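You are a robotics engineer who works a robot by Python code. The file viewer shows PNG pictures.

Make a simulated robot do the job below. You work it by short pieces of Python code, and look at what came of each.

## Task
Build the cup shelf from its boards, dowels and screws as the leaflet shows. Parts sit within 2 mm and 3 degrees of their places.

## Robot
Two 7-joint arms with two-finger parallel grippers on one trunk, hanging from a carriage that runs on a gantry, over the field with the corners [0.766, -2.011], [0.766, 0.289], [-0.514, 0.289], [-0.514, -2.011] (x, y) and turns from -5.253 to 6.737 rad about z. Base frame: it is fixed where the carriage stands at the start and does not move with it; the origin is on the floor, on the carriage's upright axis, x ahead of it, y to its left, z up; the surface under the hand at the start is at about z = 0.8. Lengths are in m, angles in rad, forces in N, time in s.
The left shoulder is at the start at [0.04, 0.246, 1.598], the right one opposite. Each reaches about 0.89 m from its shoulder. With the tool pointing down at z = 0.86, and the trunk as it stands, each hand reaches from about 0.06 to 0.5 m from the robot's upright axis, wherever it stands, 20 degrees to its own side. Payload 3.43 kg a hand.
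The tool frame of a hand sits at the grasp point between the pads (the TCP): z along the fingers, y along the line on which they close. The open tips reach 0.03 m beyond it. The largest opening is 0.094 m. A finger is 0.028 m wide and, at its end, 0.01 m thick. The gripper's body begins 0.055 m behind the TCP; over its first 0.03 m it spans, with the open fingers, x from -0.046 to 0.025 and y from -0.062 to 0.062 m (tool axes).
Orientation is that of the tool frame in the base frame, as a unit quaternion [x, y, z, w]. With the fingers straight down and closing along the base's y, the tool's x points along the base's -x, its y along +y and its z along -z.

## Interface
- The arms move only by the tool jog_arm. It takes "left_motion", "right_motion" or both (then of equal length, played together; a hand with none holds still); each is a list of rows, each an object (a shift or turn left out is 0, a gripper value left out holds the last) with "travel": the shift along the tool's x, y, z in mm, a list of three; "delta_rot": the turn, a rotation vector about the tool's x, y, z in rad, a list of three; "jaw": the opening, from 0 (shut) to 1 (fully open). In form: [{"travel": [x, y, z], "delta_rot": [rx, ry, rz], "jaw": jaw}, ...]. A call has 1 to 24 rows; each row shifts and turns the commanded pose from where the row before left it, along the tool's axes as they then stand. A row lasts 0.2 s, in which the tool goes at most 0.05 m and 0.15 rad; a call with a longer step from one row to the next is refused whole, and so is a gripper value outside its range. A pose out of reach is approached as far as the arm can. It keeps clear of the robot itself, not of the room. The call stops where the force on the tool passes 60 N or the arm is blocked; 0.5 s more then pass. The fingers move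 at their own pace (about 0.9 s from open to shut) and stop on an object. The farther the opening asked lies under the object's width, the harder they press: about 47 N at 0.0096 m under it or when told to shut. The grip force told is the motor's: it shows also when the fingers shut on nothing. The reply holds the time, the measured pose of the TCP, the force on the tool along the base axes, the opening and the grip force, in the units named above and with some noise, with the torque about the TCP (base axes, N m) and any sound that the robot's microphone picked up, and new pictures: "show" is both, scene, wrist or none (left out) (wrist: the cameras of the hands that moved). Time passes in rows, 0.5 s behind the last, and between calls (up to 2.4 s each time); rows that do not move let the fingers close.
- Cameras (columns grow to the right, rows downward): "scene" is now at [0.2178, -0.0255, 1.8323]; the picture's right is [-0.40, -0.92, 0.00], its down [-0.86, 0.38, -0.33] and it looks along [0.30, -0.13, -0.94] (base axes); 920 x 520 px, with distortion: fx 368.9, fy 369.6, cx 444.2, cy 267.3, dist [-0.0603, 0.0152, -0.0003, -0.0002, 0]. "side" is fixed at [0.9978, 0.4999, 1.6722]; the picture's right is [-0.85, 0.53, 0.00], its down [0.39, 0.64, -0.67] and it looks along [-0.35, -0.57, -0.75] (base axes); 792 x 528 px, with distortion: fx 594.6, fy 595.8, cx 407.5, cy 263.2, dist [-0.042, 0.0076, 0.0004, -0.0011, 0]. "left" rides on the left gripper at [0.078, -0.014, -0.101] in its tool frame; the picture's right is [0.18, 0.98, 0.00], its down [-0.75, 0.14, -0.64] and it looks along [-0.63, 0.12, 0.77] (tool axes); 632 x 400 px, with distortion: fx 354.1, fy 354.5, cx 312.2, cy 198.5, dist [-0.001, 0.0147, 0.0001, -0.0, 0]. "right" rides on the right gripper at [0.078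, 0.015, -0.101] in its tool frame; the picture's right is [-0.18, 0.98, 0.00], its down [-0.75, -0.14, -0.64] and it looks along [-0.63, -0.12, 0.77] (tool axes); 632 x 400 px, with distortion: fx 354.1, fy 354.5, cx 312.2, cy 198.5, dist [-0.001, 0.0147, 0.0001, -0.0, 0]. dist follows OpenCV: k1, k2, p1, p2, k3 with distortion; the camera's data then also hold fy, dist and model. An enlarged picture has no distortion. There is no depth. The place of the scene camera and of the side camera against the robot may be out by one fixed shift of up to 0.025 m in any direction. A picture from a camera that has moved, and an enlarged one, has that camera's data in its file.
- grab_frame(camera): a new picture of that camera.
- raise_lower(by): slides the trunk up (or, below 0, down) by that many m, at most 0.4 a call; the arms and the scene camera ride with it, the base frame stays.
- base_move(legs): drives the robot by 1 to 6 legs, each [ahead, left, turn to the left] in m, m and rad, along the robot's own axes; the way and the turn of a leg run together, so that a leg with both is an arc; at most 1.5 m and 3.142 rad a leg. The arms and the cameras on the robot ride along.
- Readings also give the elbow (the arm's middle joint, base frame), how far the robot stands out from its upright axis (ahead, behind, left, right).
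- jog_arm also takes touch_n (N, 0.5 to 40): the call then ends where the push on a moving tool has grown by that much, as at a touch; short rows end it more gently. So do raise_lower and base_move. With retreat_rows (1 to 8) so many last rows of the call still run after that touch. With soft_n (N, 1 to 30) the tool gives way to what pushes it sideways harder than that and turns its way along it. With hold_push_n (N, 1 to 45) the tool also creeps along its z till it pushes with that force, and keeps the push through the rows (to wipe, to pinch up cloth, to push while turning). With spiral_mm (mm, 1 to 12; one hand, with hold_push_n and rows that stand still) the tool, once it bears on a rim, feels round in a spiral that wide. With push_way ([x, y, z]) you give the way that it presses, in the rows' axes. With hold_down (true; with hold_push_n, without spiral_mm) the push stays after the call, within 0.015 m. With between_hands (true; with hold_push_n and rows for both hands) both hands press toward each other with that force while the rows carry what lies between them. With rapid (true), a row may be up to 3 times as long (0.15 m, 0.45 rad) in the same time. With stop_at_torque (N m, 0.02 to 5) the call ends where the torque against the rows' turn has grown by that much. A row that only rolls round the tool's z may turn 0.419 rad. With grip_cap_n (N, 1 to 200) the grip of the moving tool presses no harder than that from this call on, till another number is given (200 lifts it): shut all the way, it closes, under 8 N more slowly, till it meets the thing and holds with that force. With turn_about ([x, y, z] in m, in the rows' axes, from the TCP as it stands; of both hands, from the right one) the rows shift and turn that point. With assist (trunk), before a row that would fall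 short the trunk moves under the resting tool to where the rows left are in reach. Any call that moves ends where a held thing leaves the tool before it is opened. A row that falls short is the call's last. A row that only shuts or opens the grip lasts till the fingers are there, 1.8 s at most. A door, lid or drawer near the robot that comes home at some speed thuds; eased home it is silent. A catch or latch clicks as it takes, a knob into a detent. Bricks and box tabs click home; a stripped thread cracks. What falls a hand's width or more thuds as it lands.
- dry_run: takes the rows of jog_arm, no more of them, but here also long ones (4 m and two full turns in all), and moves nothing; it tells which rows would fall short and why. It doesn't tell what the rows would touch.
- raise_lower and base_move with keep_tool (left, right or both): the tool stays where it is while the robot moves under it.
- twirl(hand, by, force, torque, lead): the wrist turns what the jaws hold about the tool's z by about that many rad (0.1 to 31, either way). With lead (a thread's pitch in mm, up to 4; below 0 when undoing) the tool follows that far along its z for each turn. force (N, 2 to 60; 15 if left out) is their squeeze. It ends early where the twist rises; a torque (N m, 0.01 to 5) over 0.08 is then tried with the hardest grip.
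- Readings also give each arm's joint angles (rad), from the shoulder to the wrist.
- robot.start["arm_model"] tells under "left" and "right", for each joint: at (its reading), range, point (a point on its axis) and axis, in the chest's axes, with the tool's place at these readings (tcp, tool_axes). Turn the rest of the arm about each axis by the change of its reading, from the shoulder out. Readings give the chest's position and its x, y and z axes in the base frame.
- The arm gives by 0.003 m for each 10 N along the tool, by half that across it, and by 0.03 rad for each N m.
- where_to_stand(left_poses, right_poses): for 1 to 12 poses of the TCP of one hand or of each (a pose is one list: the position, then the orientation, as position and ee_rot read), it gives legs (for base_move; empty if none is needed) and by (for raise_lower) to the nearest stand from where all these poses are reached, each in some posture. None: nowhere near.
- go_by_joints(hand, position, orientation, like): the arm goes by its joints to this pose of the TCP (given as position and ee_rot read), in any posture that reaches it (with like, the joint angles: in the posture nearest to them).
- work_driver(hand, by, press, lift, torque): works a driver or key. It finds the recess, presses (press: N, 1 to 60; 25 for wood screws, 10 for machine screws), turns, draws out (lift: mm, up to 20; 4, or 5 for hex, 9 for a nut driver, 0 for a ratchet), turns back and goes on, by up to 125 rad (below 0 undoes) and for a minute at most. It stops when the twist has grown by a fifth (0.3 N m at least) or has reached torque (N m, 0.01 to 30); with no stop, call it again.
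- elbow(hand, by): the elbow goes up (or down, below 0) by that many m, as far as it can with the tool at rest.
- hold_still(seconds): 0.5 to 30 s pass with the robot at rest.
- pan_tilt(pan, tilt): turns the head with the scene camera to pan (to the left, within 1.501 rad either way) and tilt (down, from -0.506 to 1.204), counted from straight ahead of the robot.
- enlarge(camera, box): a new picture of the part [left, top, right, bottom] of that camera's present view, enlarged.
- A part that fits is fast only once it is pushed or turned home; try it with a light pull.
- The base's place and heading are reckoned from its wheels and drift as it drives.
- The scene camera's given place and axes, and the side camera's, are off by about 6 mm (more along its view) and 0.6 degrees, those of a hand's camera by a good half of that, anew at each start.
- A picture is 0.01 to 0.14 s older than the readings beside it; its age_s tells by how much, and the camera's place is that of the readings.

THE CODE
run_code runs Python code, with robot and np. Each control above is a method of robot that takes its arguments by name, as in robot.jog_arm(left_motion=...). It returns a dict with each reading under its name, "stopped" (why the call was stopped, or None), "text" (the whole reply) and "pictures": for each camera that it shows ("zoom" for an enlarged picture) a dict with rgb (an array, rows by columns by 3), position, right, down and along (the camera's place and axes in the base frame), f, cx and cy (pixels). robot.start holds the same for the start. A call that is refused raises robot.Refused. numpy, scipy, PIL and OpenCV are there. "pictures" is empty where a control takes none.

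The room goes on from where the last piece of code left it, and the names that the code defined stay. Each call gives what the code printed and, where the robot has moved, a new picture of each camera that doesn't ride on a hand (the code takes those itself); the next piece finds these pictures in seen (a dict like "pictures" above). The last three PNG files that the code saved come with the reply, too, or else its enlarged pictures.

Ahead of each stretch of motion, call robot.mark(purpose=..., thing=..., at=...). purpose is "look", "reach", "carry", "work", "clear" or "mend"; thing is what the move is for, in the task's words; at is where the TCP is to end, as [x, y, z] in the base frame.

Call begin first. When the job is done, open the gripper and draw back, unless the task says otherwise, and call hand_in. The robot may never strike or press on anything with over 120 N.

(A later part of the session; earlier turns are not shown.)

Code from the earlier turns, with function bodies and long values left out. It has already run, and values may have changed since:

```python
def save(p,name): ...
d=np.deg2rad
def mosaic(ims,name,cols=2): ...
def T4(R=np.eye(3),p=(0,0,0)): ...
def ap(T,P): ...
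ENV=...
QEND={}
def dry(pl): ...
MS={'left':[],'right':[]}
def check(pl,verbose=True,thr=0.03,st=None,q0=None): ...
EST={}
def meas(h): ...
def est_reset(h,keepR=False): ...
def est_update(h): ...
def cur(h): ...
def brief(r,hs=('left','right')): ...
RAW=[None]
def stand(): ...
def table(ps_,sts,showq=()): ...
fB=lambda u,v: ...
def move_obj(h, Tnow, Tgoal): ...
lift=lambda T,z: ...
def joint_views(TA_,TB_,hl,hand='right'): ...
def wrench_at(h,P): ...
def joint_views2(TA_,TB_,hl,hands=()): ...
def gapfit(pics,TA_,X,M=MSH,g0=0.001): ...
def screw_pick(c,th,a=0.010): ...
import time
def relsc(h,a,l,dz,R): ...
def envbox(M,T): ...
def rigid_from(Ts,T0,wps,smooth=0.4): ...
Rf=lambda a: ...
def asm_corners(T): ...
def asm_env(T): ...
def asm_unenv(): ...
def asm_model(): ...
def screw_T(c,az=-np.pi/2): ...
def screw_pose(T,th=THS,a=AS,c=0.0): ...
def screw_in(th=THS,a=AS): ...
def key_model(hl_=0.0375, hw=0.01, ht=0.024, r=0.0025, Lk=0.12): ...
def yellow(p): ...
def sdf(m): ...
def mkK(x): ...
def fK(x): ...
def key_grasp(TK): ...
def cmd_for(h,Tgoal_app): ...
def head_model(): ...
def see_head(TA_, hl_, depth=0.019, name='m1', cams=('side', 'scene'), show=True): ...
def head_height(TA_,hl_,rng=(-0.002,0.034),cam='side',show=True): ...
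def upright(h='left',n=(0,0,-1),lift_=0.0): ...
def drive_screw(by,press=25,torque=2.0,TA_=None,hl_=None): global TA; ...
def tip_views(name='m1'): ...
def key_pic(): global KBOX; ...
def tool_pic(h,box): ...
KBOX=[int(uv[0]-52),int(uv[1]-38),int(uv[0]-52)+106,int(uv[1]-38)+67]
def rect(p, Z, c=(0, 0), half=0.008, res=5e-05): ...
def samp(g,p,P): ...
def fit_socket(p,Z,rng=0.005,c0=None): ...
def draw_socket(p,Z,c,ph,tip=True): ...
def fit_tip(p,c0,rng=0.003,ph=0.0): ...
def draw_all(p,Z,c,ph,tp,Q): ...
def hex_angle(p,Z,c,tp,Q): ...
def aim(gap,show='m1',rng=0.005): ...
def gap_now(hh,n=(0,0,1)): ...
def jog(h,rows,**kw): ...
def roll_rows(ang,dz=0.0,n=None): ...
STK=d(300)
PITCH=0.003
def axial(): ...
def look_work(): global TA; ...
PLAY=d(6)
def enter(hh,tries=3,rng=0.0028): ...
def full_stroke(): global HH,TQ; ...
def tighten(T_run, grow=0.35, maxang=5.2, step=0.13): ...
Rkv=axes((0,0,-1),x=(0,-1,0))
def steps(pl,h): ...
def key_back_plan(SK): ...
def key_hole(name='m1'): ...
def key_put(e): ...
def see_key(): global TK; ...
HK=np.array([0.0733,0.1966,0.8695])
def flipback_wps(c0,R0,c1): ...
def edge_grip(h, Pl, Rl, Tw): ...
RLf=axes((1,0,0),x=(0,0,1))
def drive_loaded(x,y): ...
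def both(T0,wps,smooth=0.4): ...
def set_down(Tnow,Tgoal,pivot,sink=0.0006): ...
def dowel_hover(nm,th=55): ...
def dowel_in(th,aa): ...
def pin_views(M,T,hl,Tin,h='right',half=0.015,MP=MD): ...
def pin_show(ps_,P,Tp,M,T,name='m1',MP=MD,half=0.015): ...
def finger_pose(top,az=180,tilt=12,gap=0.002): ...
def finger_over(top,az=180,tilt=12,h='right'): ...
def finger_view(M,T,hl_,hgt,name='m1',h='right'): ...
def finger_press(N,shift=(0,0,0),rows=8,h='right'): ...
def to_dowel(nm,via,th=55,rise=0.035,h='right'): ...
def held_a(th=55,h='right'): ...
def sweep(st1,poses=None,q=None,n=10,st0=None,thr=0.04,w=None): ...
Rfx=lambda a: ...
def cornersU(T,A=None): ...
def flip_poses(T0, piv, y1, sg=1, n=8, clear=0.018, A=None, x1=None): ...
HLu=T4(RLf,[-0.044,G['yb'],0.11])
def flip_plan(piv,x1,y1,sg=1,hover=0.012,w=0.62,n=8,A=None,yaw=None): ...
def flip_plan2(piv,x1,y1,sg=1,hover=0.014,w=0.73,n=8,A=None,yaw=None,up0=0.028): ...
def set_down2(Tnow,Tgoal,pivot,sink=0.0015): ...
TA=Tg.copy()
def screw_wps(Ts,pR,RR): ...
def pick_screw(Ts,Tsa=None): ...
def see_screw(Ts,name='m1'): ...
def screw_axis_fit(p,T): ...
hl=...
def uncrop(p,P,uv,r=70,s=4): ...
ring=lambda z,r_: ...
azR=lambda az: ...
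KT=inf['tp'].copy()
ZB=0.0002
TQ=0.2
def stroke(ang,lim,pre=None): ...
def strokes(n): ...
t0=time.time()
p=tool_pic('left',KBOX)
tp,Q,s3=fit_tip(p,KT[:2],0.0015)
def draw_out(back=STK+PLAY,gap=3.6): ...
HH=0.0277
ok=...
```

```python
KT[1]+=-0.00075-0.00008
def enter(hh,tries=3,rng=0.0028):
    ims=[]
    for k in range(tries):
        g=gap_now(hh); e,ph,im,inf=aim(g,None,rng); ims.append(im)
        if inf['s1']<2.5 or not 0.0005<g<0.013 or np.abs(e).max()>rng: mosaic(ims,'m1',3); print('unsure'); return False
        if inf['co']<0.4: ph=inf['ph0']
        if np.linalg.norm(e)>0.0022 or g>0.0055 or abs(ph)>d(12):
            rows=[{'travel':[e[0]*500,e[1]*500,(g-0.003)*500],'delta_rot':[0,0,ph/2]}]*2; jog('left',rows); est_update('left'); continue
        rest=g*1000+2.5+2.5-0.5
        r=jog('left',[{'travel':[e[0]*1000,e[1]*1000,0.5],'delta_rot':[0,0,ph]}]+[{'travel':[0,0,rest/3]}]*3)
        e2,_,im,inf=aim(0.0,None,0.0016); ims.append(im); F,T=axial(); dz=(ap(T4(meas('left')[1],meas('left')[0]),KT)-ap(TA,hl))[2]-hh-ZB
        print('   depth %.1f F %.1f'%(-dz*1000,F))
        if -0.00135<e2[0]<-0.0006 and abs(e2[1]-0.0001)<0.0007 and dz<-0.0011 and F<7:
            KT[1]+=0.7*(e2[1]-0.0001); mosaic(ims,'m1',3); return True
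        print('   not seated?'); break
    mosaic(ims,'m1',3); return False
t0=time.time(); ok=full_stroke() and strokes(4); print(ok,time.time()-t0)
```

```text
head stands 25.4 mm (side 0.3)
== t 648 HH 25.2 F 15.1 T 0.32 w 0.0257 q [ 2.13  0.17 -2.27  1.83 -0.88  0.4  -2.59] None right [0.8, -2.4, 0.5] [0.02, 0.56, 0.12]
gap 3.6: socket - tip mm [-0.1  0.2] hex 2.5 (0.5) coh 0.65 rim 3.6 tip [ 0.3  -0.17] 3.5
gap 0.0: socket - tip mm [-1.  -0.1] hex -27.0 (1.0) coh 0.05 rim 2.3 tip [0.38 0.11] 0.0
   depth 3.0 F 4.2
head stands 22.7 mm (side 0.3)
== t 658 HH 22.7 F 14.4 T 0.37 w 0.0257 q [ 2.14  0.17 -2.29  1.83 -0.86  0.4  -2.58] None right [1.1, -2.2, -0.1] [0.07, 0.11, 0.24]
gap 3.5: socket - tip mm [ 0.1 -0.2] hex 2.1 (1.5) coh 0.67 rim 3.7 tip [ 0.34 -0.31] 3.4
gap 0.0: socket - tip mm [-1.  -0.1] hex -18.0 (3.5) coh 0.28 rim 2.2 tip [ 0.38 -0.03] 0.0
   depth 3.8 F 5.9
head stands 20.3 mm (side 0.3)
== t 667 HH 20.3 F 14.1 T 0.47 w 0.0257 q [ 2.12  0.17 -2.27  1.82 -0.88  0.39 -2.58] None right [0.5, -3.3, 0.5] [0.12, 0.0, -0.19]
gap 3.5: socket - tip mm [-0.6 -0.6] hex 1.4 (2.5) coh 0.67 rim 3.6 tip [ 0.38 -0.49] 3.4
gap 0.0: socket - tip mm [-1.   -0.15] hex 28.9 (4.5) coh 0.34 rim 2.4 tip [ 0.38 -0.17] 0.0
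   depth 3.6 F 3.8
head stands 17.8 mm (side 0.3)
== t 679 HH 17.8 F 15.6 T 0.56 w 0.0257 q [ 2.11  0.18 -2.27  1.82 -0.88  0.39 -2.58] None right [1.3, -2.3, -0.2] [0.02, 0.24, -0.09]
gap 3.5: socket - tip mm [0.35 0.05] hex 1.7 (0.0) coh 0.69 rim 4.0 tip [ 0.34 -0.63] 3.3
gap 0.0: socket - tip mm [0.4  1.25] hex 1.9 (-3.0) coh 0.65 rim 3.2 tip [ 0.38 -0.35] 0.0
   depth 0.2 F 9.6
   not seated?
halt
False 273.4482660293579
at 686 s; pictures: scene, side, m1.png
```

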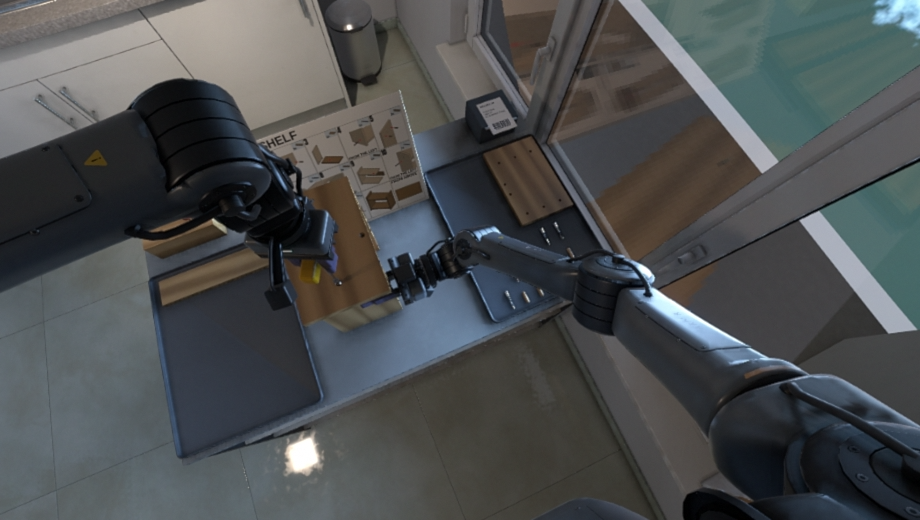

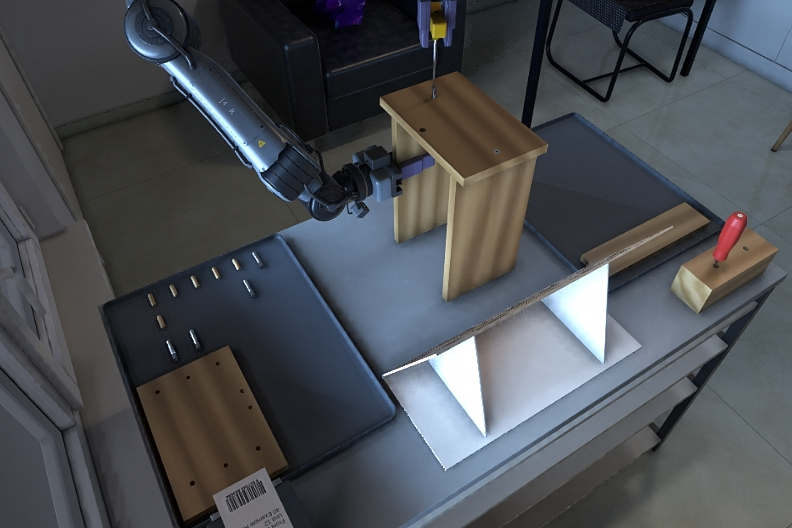

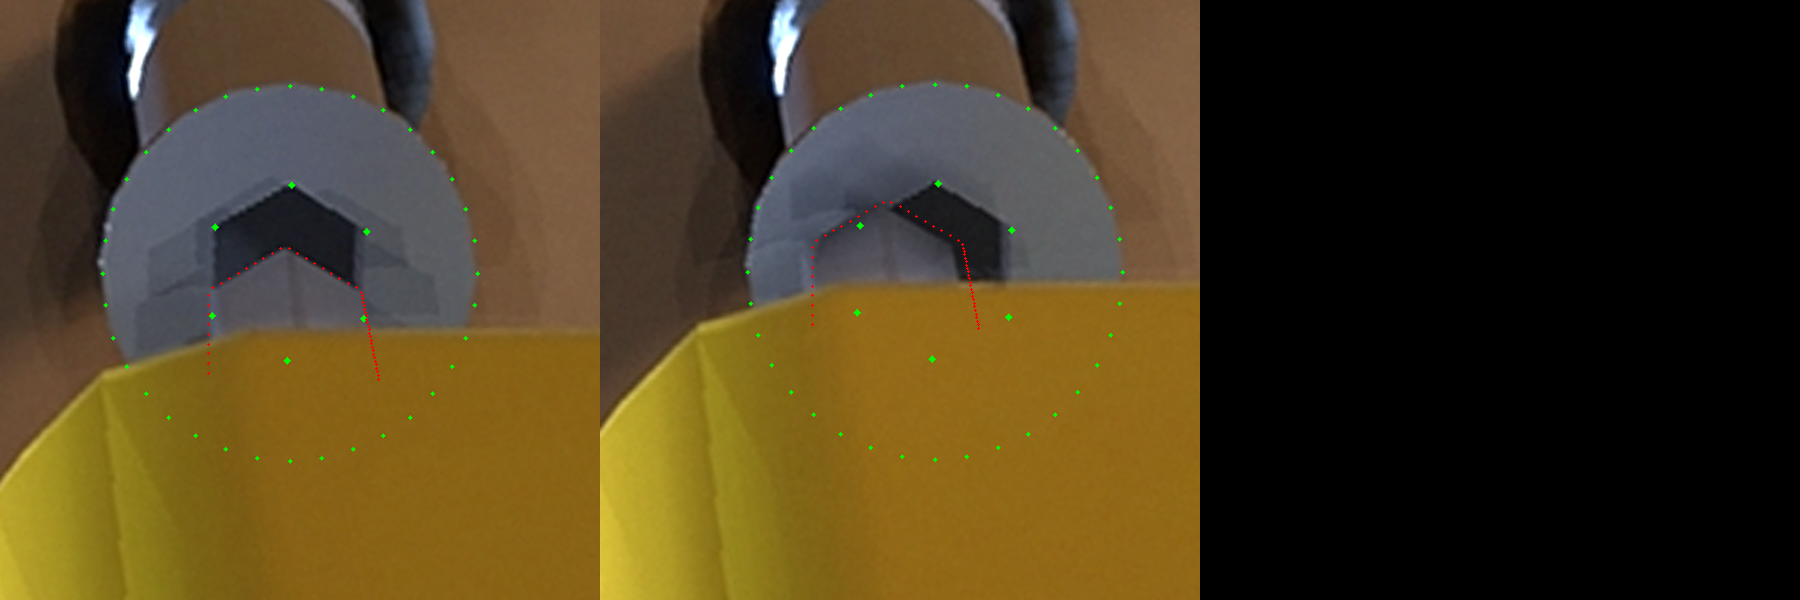

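```python
def seated(hh,ims):
    e2,_,im,inf=aim(0.0,None,0.0024); ims.append(im); F,T=axial(); dz=(ap(T4(meas('left')[1],meas('left')[0]),KT)-ap(TA,hl))[2]-hh-ZB
    print('   depth %.1f F %.1f'%(-dz*1000,F))
    ok=-0.00135<e2[0]<-0.0006 and abs(e2[1]-0.0001)<0.0007 and dz<-0.0011 and F<8
    if ok: KT[1]+=0.8*(e2[1]-0.0001)
    return ok,e2,dz,inf
def slide_in(hh,ims):
    for k in range(3):
        ok,e2,dz,inf=seated(hh,ims)
        if ok: return True
        if k==2 or inf['s1']<2.5 or dz<-0.0015: return False
        up=min(4.6,-1000*gap_now(hh)+0.2); ph=inf['ph0'] if abs(inf['ph0'])>d(4) else 0
        jog('left',[{'travel':[0,0,-up]},{'travel':[e2[0]*1000,e2[1]*1000,0],'delta_rot':[0,0,ph]},{'travel':[0,0,up/2]},{'travel':[0,0,up/2]}])
def enter(hh,tries=3,rng=0.0028):
    ims=[]; ok=False
    for k in range(tries):
        g=gap_now(hh); e,ph,im,inf=aim(g,None,rng); ims.append(im)
        if inf['s1']<2.5 or not 0.0005<g<0.013 or np.abs(e).max()>rng: print('unsure'); break
        if inf['co']<0.4: ph=inf['ph0']
        if np.linalg.norm(e)>0.0022 or g>0.0055 or abs(ph)>d(12):
            rows=[{'travel':[e[0]*500,e[1]*500,(g-0.003)*500],'delta_rot':[0,0,ph/2]}]*2; jog('left',rows); est_update('left'); continue
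        rest=g*1000+2.5+2.5-0.5; e=e+[0,np.clip(KT[1]-inf['tp'][1],-0.0003,0.0003)*0.6]
        r=jog('left',[{'travel':[e[0]*1000,e[1]*1000,0.5],'delta_rot':[0,0,ph]}]+[{'travel':[0,0,rest/3]}]*3)
        ok=slide_in(hh,ims); break
    mosaic(ims,'m1',3); return ok
ims=[]; t0=time.time(); ok=slide_in(HH,ims) and full_stroke() and strokes(3); print(ok,time.time()-t0)
```

```text
gap 0.0: socket - tip mm [0.4  1.25] hex 2.0 (-2.0) coh 0.65 rim 3.1 tip [ 0.38 -0.35] 0.0
   depth 0.2 F 9.6
gap 0.0: socket - tip mm [-1.  -0.1] hex -5.9 (0.5) coh 0.52 rim 2.4 tip [ 0.38 -0.35] 0.0
   depth 3.2 F 3.7
head stands 15.3 mm (side 0.3)
== t 691 HH 15.3 F 14.7 T 0.64 w 0.0257 q [ 2.1   0.18 -2.26  1.82 -0.88  0.37 -2.57] None right [0.8, -4.2, -0.9] [0.05, 0.18, -0.59]
gap 3.5: socket - tip mm [-0.3  -0.35] hex 0.3 (-1.5) coh 0.68 rim 3.9 tip [ 0.38 -0.71] 3.5
gap 0.0: socket - tip mm [ 2.7  -1.05] hex -12.3 (5.0) coh 0.25 rim 1.6 tip [ 0.38 -0.51] 0.0
   depth 4.7 F 4.2
halt
False 89.85805201530457
at 698 s; pictures: scene, side, m1.png
```

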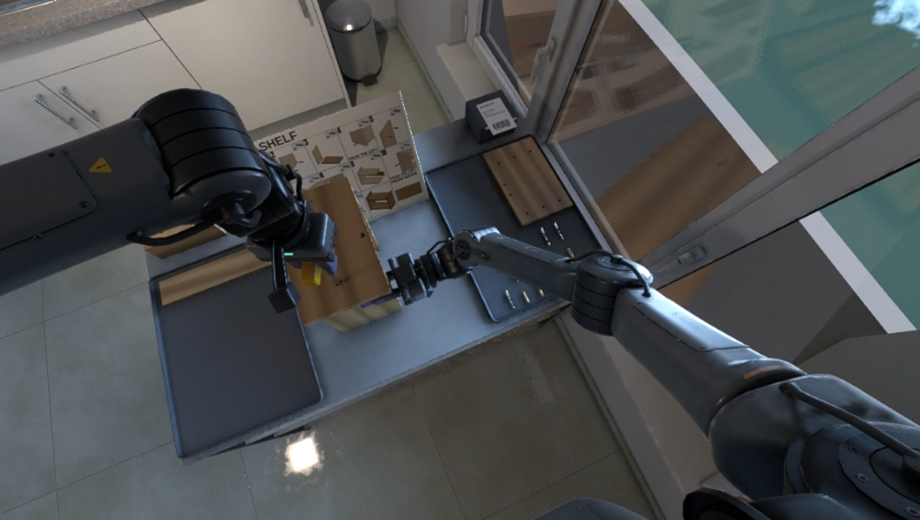

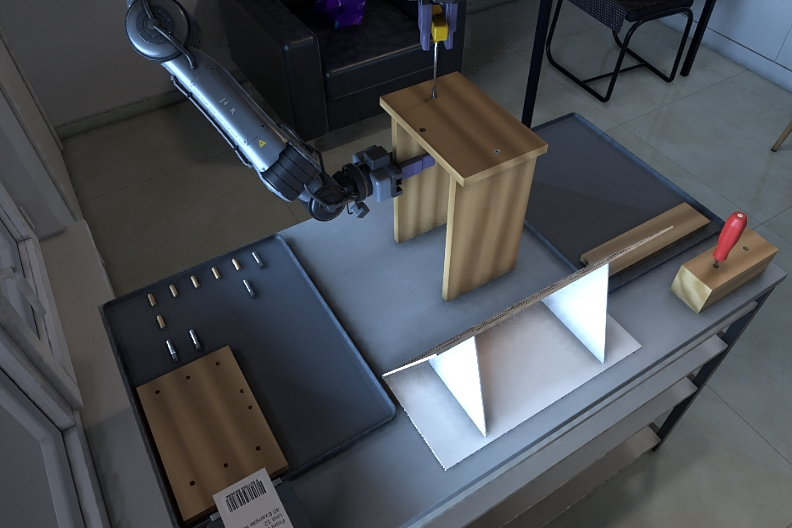

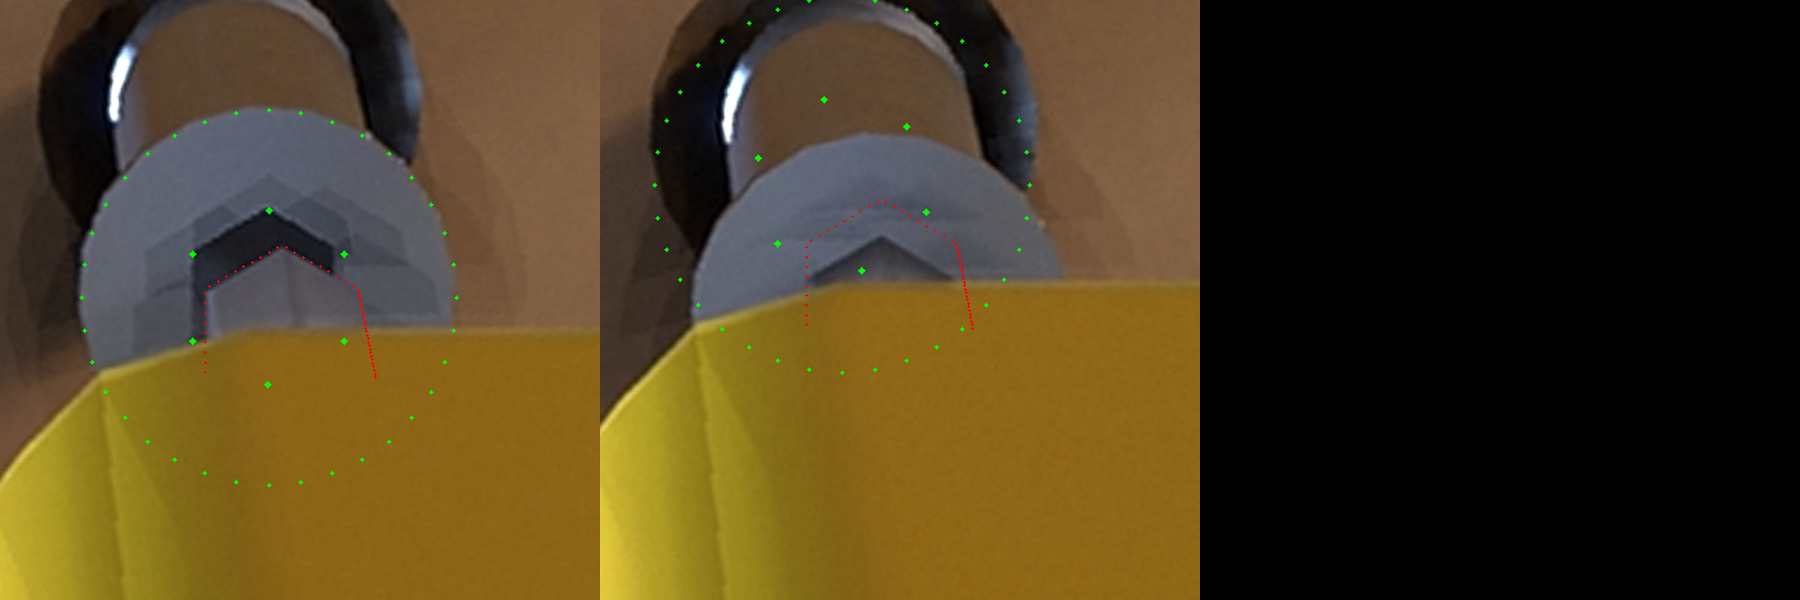

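```python
def seated(hh,ims):
    F,T=axial(); dz=(ap(T4(meas('left')[1],meas('left')[0]),KT)-ap(TA,hl))[2]-hh-ZB
    e2,_,im,inf=aim(0.0,None,0.0012 if dz<-0.0018 else 0.0018); ims.append(im)
    print('   depth %.1f F %.1f'%(-dz*1000,F))
    ok=-0.00135<e2[0]<-0.0006 and abs(e2[1]-0.0001)<0.0007 and dz<-0.0011 and F<8
    if ok: KT[1]+=0.8*(e2[1]-0.0001)
    return ok,e2,dz,inf
ims=[]; t0=time.time(); ok=slide_in(HH,ims) and full_stroke() and strokes(4); print(ok,time.time()-t0,HH)
```

```text
gap 0.0: socket - tip mm [-0.95 -0.05] hex -6.0 (-0.5) coh 0.15 rim 2.5 tip [ 0.38 -0.51] 0.0
   depth 4.7 F 4.2
head stands 12.8 mm (side 0.3)
== t 702 HH 12.8 F 14.5 T 0.70 w 0.0257 q [ 2.09  0.19 -2.26  1.82 -0.89  0.37 -2.59] None right [0.4, -2.9, 0.2] [0.06, -0.32, -0.58]
gap 3.3: socket - tip mm [-0.95 -1.05] hex -1.5 (-2.5) coh 0.73 rim 3.6 tip [ 0.34 -0.79] 3.1
gap 0.0: socket - tip mm [-0.95  0.05] hex -25.7 (4.5) coh 0.08 rim 2.6 tip [ 0.38 -0.63] 0.0
   depth 3.4 F 6.9
head stands 10.3 mm (side 0.3)
== t 711 HH 10.3 F 14.9 T 0.81 w 0.0257 q [ 2.09  0.17 -2.27  1.81 -0.88  0.37 -2.57] None right [2.3, -2.9, 0.2] [0.0, 0.58, -0.36]
gap 3.5: socket - tip mm [0.1  1.35] hex 1.5 (-0.5) coh 0.68 rim 4.1 tip [ 0.42 -0.75] 4.1
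gap 0.0: socket - tip mm [-0.95  0.1 ] hex 0.0 (-0.5) coh 0.00 rim 2.7 tip [ 0.38 -0.67] 0.0
   depth 2.9 F 9.3
halt
False 153.35464215278625 0.01028498873961107
at 717 s; pictures: scene, side, m1.png
```

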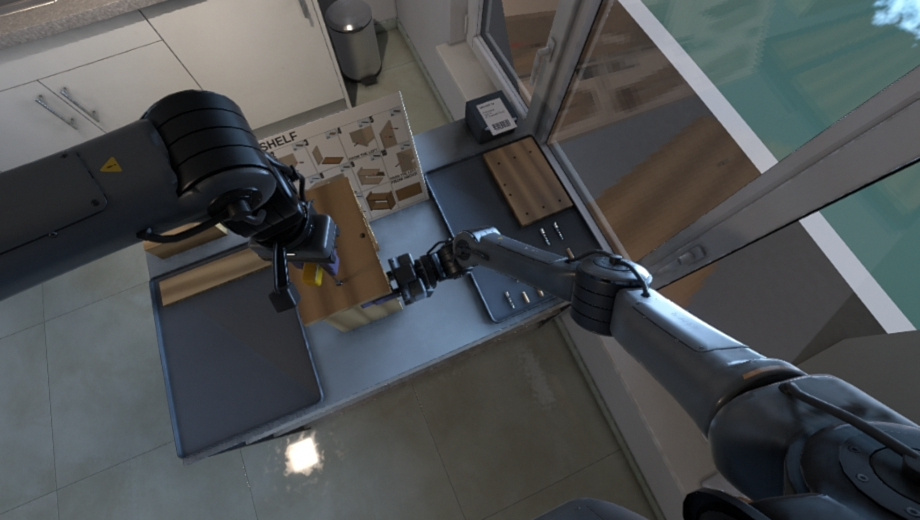

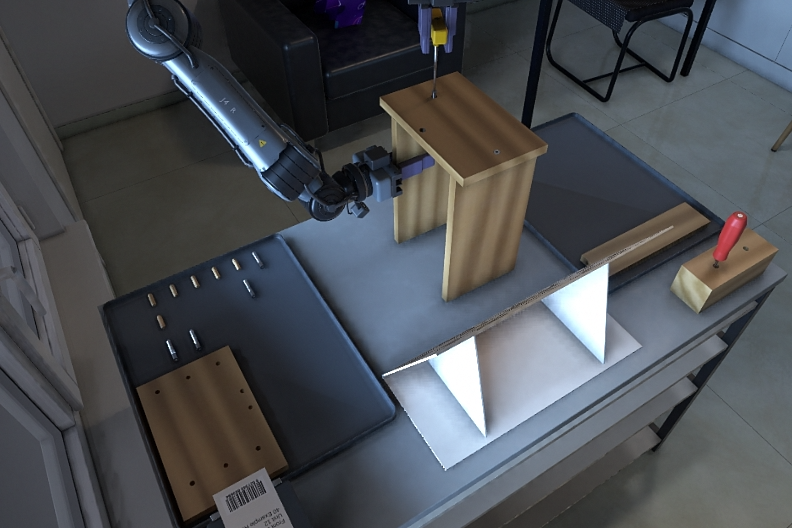

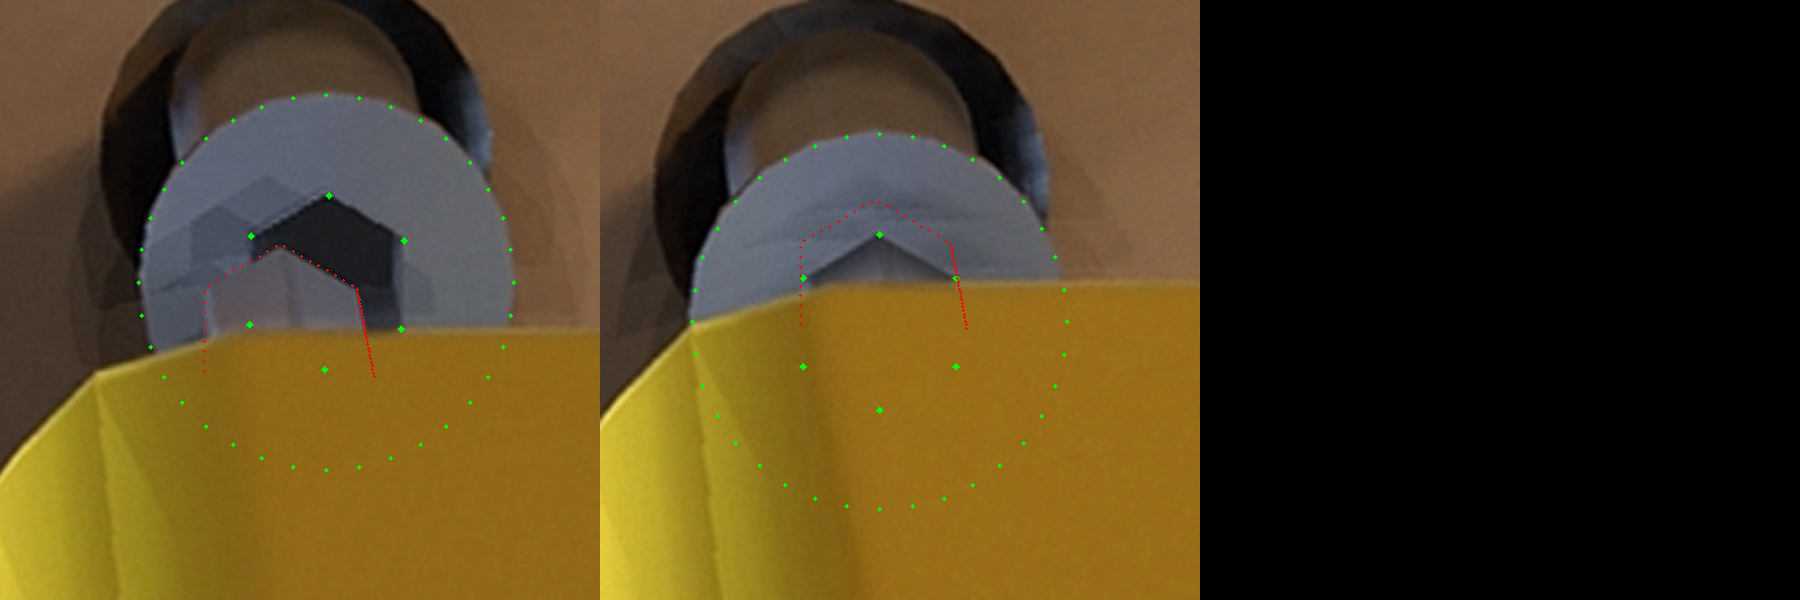

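```python
def seated(hh,ims):
    F,T=axial(); dz=(ap(T4(meas('left')[1],meas('left')[0]),KT)-ap(TA,hl))[2]-hh-ZB
    e2,_,im,inf=aim(0.0,None,0.0012 if dz<-0.0018 else 0.0018); ims.append(im)
    print('   depth %.1f F %.1f'%(-dz*1000,F))
    ok=-0.00135<e2[0]<-0.0006 and abs(e2[1]-0.0001)<0.0007 and dz<-0.0011
    if ok: KT[1]+=0.8*(e2[1]-0.0001)
    return ok,e2,dz,inf
def draw_out(back=STK+PLAY,gap=3.6):
    F,T=axial(); un=min(0.06,0.035*max(T,0)+0.01); total=gap-1000*gap_now(HH); first=min(total-5.5,0.42*max(F,0))
    rows=[{'travel':[0,0,-first],'delta_rot':[0,0,-un]},{'travel':[0,0,-(total-first)]}]
    if back: rows+=roll_rows(-(back-un))
    r=jog('left',rows); EST['left']['P']=EST['left']['P']+np.diag([0.0005**2]*3+[0.001**2]*3); est_update('left'); return r
t0=time.time(); ok=full_stroke() and strokes(2); print(ok,time.time()-t0,HH)
```

```text
head stands 7.8 mm (side 0.3)
== t 721 HH 7.8 F 13.1 T 0.84 w 0.0257 q [ 2.1   0.17 -2.29  1.81 -0.86  0.37 -2.55] None right [1.6, -3.3, 0.4] [0.01, 0.67, -0.46]
gap 3.0: socket - tip mm [ 0.05 -1.7 ] hex -1.1 (4.0) coh 0.74 rim 4.3 tip [ 0.46 -0.75] 3.5
gap 0.0: socket - tip mm [-0.9   0.05] hex -20.3 (1.5) coh 0.70 rim 2.6 tip [ 0.38 -0.67] 0.0
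   depth 4.1 F 7.0
head stands 5.3 mm (side 0.3)
== t 733 HH 5.3 F 15.3 T 0.95 w 0.0255 q [ 2.09  0.16 -2.28  1.8  -0.87  0.37 -2.55] None right [-1.6, -2.3, 0.4] [0.0, -0.67, -0.89]
gap 3.5: socket - tip mm [0.4 0.2] hex 0.5 (0.5) coh 0.67 rim 4.5 tip [ 0.38 -0.87] 3.6
gap 0.0: socket - tip mm [0.35 1.5 ] hex 0.2 (-2.0) coh 0.65 rim 3.3 tip [ 0.38 -0.71] 0.0
   depth 0.3 F 8.5
gap 0.0: socket - tip mm [0.4 1.2] hex -0.0 (-1.5) coh 0.64 rim 3.5 tip [ 0.38 -0.71] 0.0
   depth 0.5 F 12.9
gap 0.0: socket - tip mm [-0.95  0.1 ] hex 0.0 (-0.5) coh 0.00 rim 2.7 tip [ 0.38 -0.71] 0.0
   depth 3.0 F 5.2
head stands 2.8 mm (side -0.0)
== t 744 HH 2.8 F 17.2 T 1.02 w 0.0254 q [ 2.07  0.19 -2.26  1.81 -0.88  0.34 -2.56] None right [-3.5, -3.1, 1.7] [0.0, -0.67, -0.75]
True 195.13803386688232 0.0028026549382942703
at 744 s; pictures: scene, side, m1.png
```

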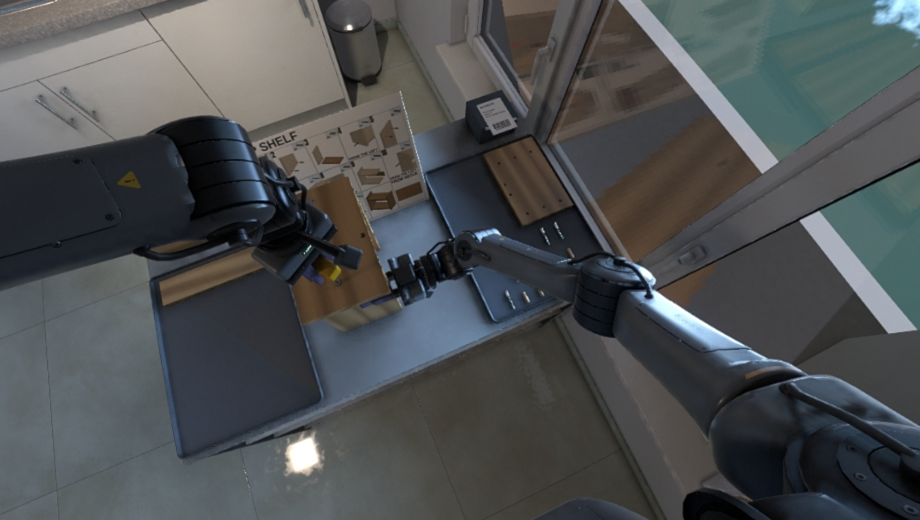

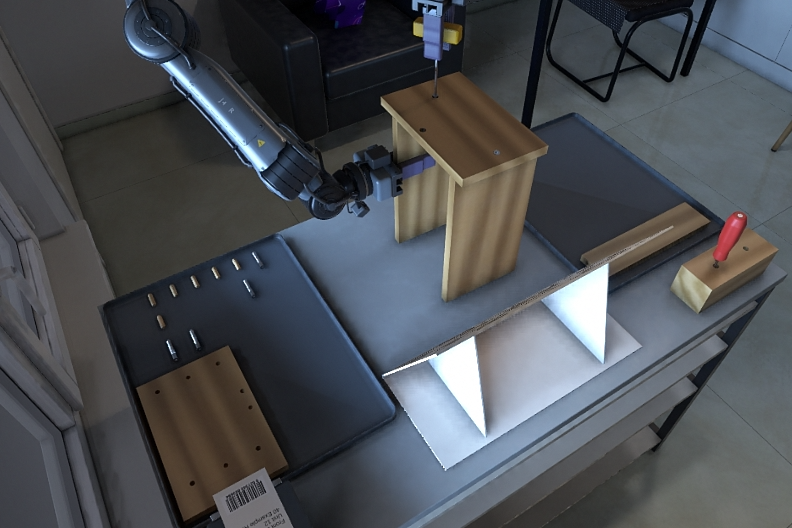

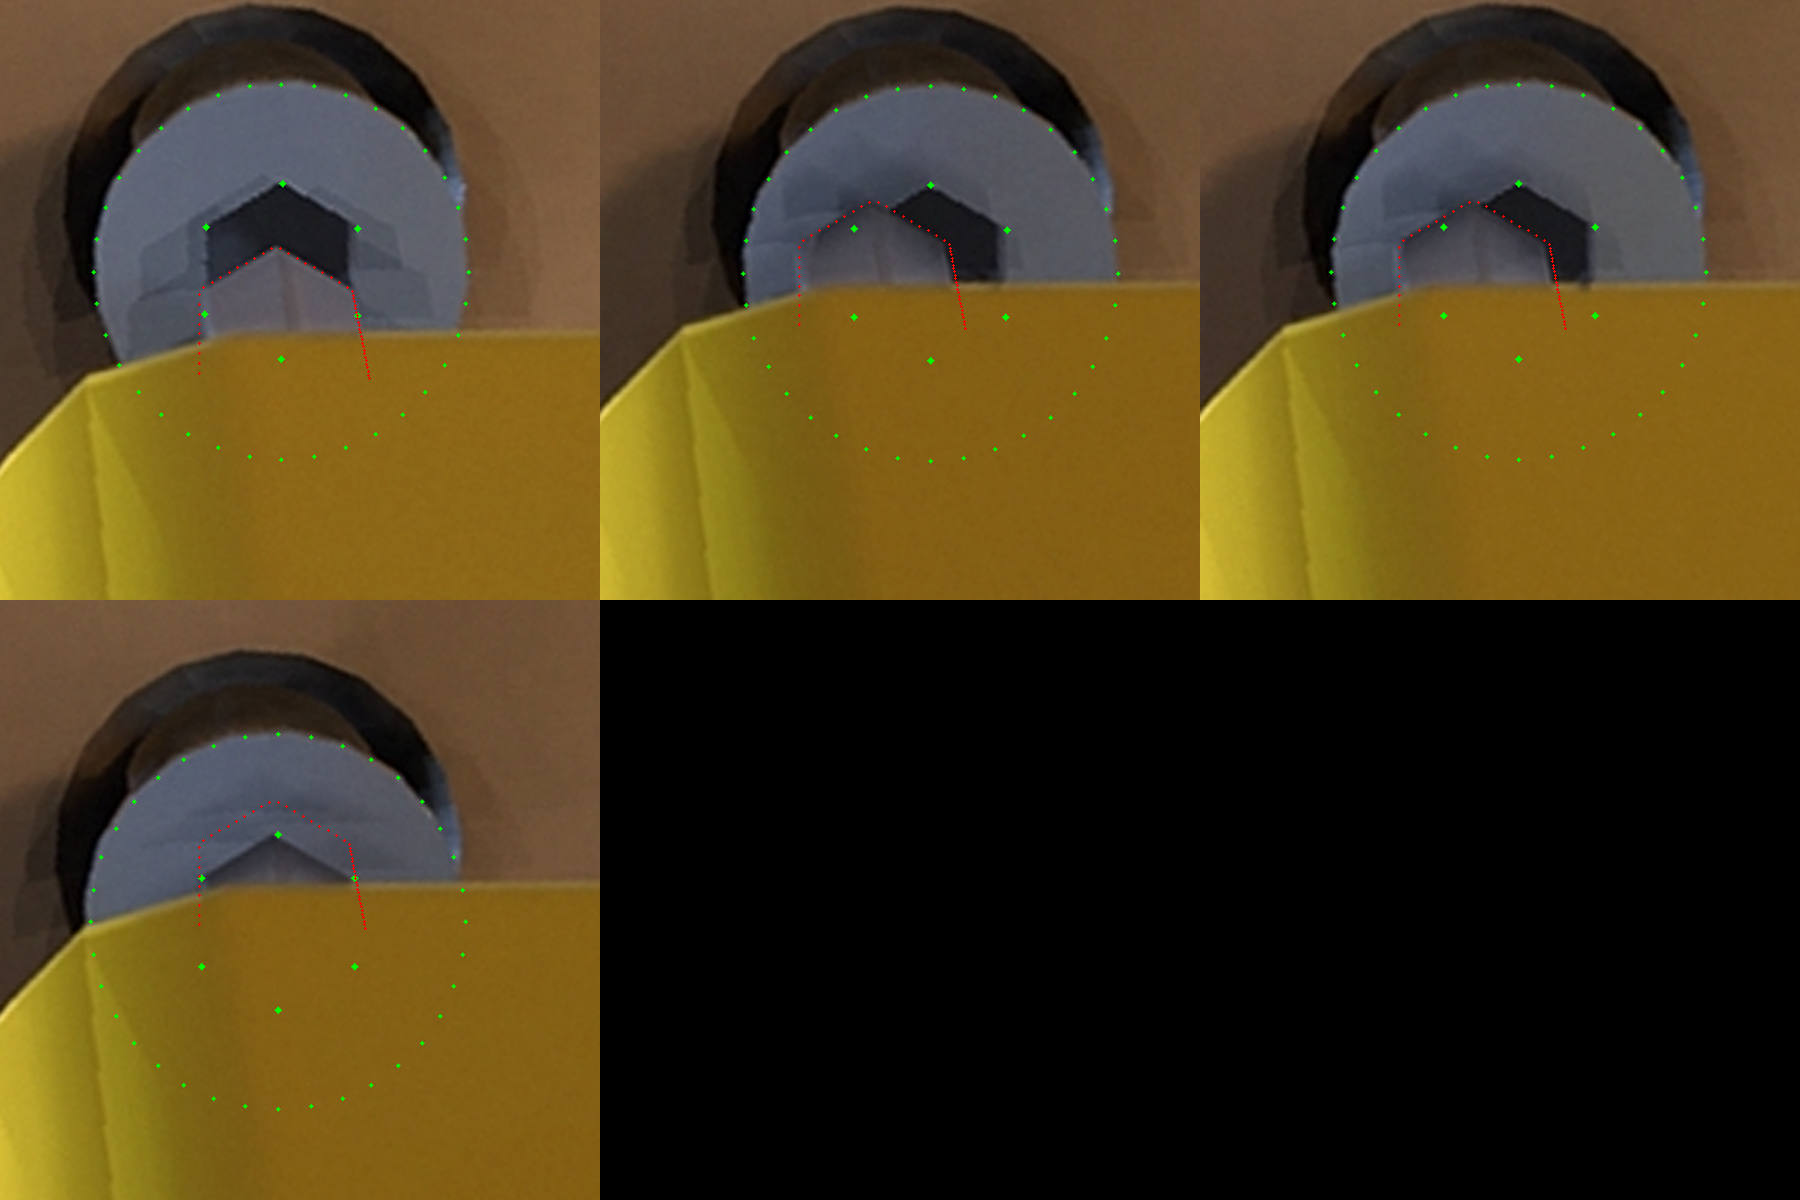

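```python
def enter(hh,tries=3,rng=0.0028):
    ims=[]; ok=False
    for k in range(tries):
        g=gap_now(hh); e,ph,im,inf=aim(g,None,rng); ims.append(im)
        if inf['s1']<2.5 or not 0.0005<g<0.013 or np.abs(e).max()>rng: print('unsure'); break
        if inf['co']<0.4: ph=inf['ph0']
        if np.linalg.norm(e)>0.0022 or g>0.0055 or abs(ph)>d(12):
            rows=[{'travel':[e[0]*500,e[1]*500,(g-0.003)*500],'delta_rot':[0,0,ph/2]}]*2; jog('left',rows); est_update('left'); continue
        rest=g*1000+2.5+2.5-0.5; e=e+EB
        r=jog('left',[{'travel':[e[0]*1000,e[1]*1000,0.5],'delta_rot':[0,0,ph]}]+[{'travel':[0,0,rest/3]}]*3)
        ok=slide_in(hh,ims); break
    mosaic(ims,'m1',3); return ok
EB=np.array([0.00015,0.0005])
def finish():
    global HH,TQ
    n=int(np.floor((HH-0.0006)/(PITCH/6)+0.2)); back=STK+PLAY
    if n>=1:
        draw_out(); look_work()
        if not enter(HH): return False
        r,F,TQ=stroke(n*np.pi/3+PLAY,TQ+0.6); HH-=n*PITCH/6; look_work(); hm,im=head_height(TA,hl,rng=(HH-0.002,HH+0.003)); print('== HH %.1f F %.1f T %.2f'%(HH*1000,F,TQ),r['stopped'])
        if r['stopped']: return False
        back=n*np.pi/3+PLAY
    draw_out(back); look_work()
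    if not enter(HH): return False
    ok,done=tighten(TQ+0.05); HH-=PITCH*(done-PLAY)/2/np.pi; look_work(); hm,im=head_height(TA,hl,rng=(-0.002,0.003)); save(im,'n1.png'); print(ok,done,HH); return ok
t0=time.time(); ok=finish(); print(ok,time.time()-t0)
```

```text
gap 3.0: socket - tip mm [-1.3  -2.15] hex -1.1 (1.0) coh 0.67 rim 3.6 tip [ 0.42 -0.83] 3.7
gap 3.1: socket - tip mm [ 0.55 -0.95] hex -0.1 (-3.0) coh 0.72 rim 4.6 tip [ 0.42 -0.83] 3.4
gap 0.0: socket - tip mm [-0.9   0.15] hex 0.0 (1.0) coh 0.00 rim 2.7 tip [ 0.38 -0.71] 0.0
   depth 3.3 F 6.7
head stands 0.6 mm (side -0.0)
== HH 0.8 F 14.9 T 1.13 None
gap 3.1: socket - tip mm [-0.2  0.2] hex -1.2 (-2.0) coh 0.60 rim 4.2 tip [ 0.46 -0.87] 3.6
gap 0.0: socket - tip mm [-0.85  0.05] hex 0.0 (-0.5) coh 0.00 rim 3.2 tip [ 0.38 -0.67] 0.0
   depth 2.9 F 6.5
   wound up F 12.2 T 1.05
   turned 3.36 F 12.5 T 1.40 w 0.0252 []
   turned 3.82 F 0.2 T -0.01 w 0.0259 ['stopped in row 5 (left hand): the torque grew by the amount asked; the commanded pose is now the measured one']
head stands -0.2 mm (side 0.3)
True 3.823983122258285 -0.0009731625103278864
True 165.06059169769287
at 772 s; pictures: scene, side, m1.png, n1.png
```

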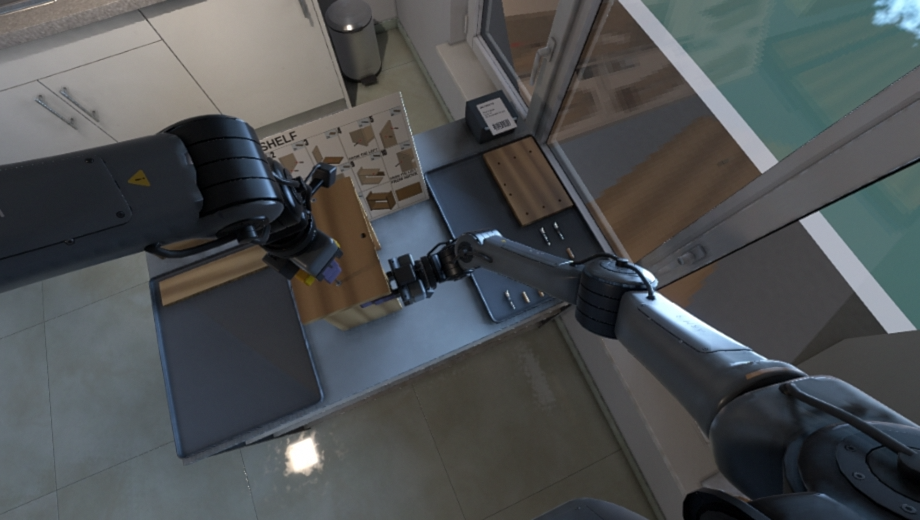

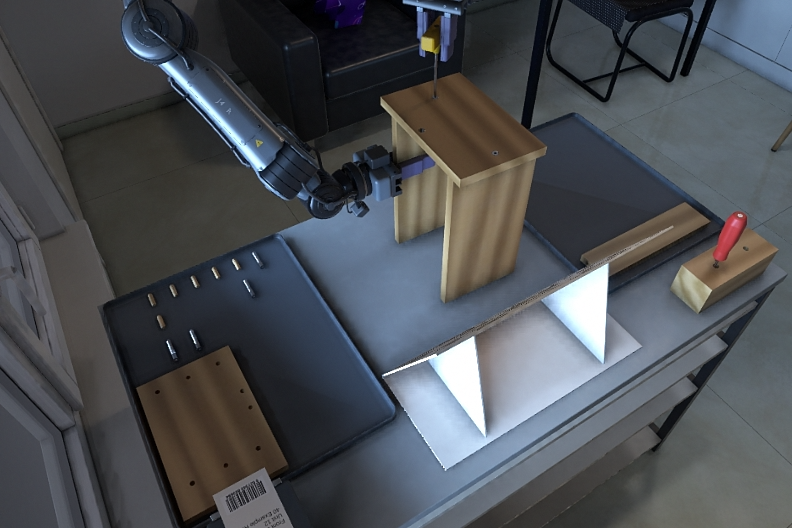

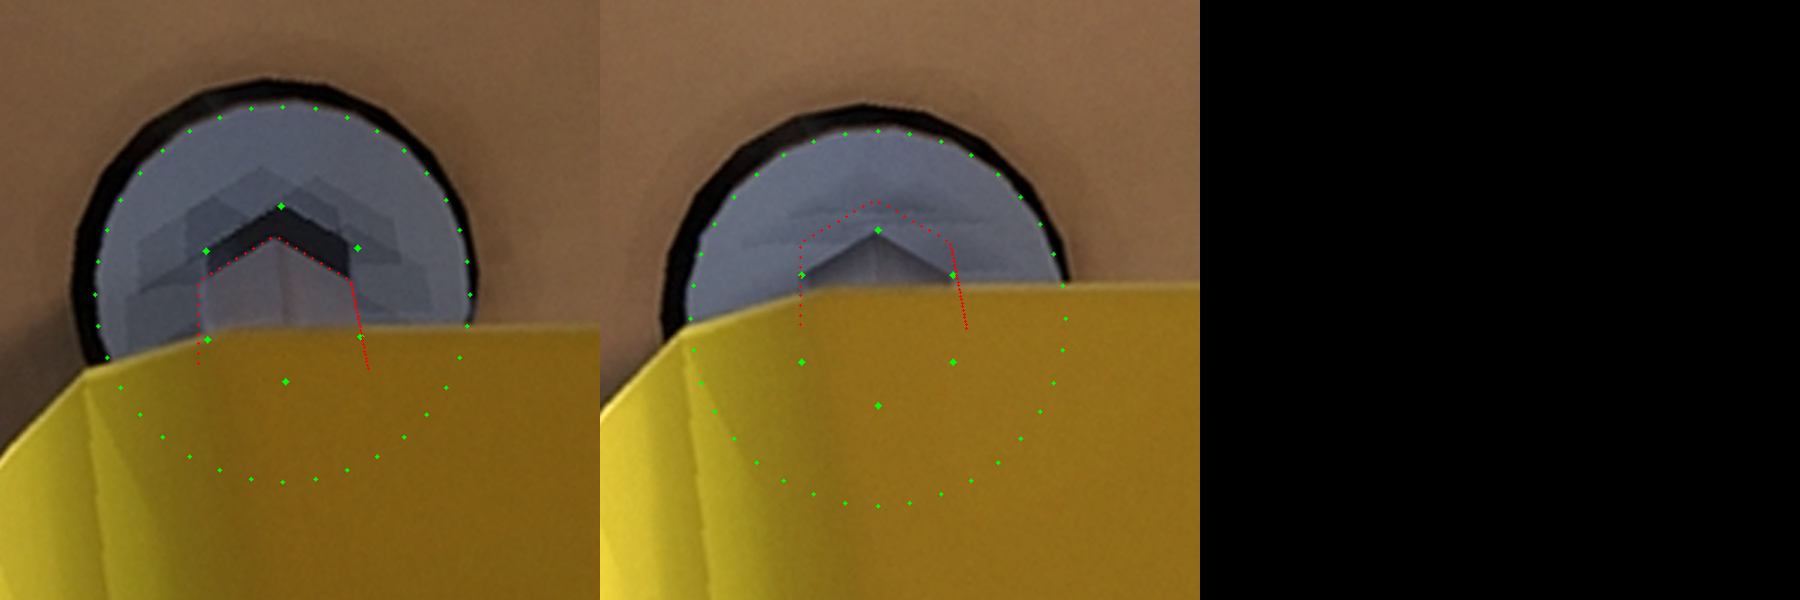

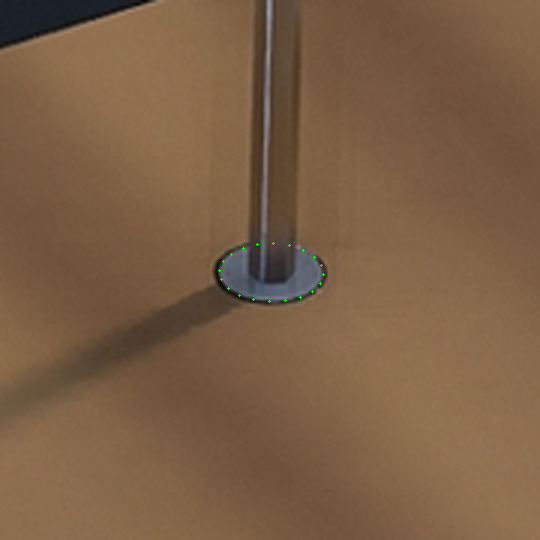

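```python
ENV.pop('screw',None); brief(RAW[0]); print(TA[:3,3],np.rad2deg(np.arctan2(TA[1,0],TA[0,0])))
for h in MS: est_reset(h)
pk=np.r_[HK[:2],0.9178]
ps_=[('left',pk,Rkv),('left',pk+[0,0,0.1],Rkv),('right',)+cur('right'),('left',ap(TA,HLu[:3,3]),TA[:3,:3]@RLf)]
table(ps_,[(0.455,-0.365,1.50),(0.40,-0.39,1.50),(0.35,-0.41,1.50),(0.30,-0.42,1.50)],showq=(0,2))
```

```text
left p [ 0.5095 -0.2225  1.22  ] F [1.4, 0.6, 0.2] T [-0.01, -0.25, -0.01] w 0.0259 gf 47 q [ 2.04  0.19 -2.23  1.8  -0.94  0.33 -1.01] | off mm [0. 0. 0.] mrad [0. 0. 0.]
right p [ 0.5472 -0.2234  0.9956] F [-1.6, 1.7, 0.3] T [0.04, 0.21, -0.02] w 0.0202 gf 47 q [ 0.61  0.27 -1.2   0.78 -0.61  0.97  0.18] | off mm [-0.3  0.4 -0.9] mrad [  4.   4. -31.]
   ['time: 771.9', 'stopped in row 5 (left hand): the torque grew by the amount asked; the commanded pose is now the measured one'] chest z 1.5014
[ 0.5138 -0.144   1.0975] -2.2479952666720684
(0.455, -0.365, 1.5) [0.54 0.47 0.86 0.75]
        0 [ 0.63  0.34 -0.11  0.6  -0.81 -1.1   0.64]
        2 [-0.2   0.85 -0.94  1.65 -0.53  0.79 -0.1 ]
(0.4, -0.39, 1.5) [0.43 0.45 0.91 0.6 ]
        0 [ 0.69  0.23 -0.14  0.53 -0.66 -1.13  0.57]
        2 [-0.09  0.96 -1.05  1.61 -0.44  0.94 -0.01]
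(0.35, -0.41, 1.5) [0.34 0.43 0.95 0.45]
        0 [ 0.77  0.14 -0.17  0.41 -0.5  -1.11  0.49]
        2 [-0.04  1.01 -1.05  1.53 -0.48  1.06 -0.01]
(0.3, -0.42, 1.5) [0.24 0.42 0.83 0.3 ]
        0 [ 0.83  0.04 -0.18  0.29 -0.35 -1.09  0.4 ]
        2 [ 0.02  1.06 -1.09  1.44 -0.53  1.18 -0.05]
at 772 s; pictures: none, as the robot has not moved
```

```python
SK=(0.452,-0.368)
pl=key_back_plan(SK); check(pl,thr=0.02); r=dry(pl)
s0=stand(); dS=np.array([SK[0]-s0[0],SK[1]-s0[1],0]); pe,Re=pl['left'][-1][:2]; print(pe,pe+dS)
rep=sweep([SK[0],SK[1],np.pi/2,1.50],poses={'left':(pe,Re)},q=dict(QEND)); 
```

```text
left 34 rows, margin 0.15 (j5@17), short 0.000, q [ 1.2   0.65 -1.65  0.91 -1.15 -0.05  1.83] elbow [ 0.14 -0.38  1.39]
  near: ['left held-sideL -1mm@0', 'left held-shB 15mm@0']
dry: every row is in reach
[ 0.1897 -0.1204  1.0097] [0.0726 0.197  1.0097]
  sweep: ['right cam-shA -37mm@0.6', 'right flange-shA -29mm@0.6', 'right cam-leaflet -25mm@1.0', 'right wrist-leaflet -16mm@1.0', 'right body-leaflet -16mm@1.0', 'right body-shA -8mm@0.5', 'right fing-shA -8mm@0.6', 'right body-shB -7mm@0.2', 'right fing-shB -4mm@0.1', 'right flange-leaflet -1mm@1.0', 'right wrist-shA 5mm@0.7', 'right fing-leaflet 6mm@1.0', 'right cam-shB 24mm@0.1', 'left held-stand 25mm@1.0', 'right w5-leaflet 27mm@1.0', 'left fing-red 32mm@0.9', 'right flange-shB 39mm@0.1', 'right fore-leaflet 40mm@1.0']
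at 772 s; pictures: scene, side
```

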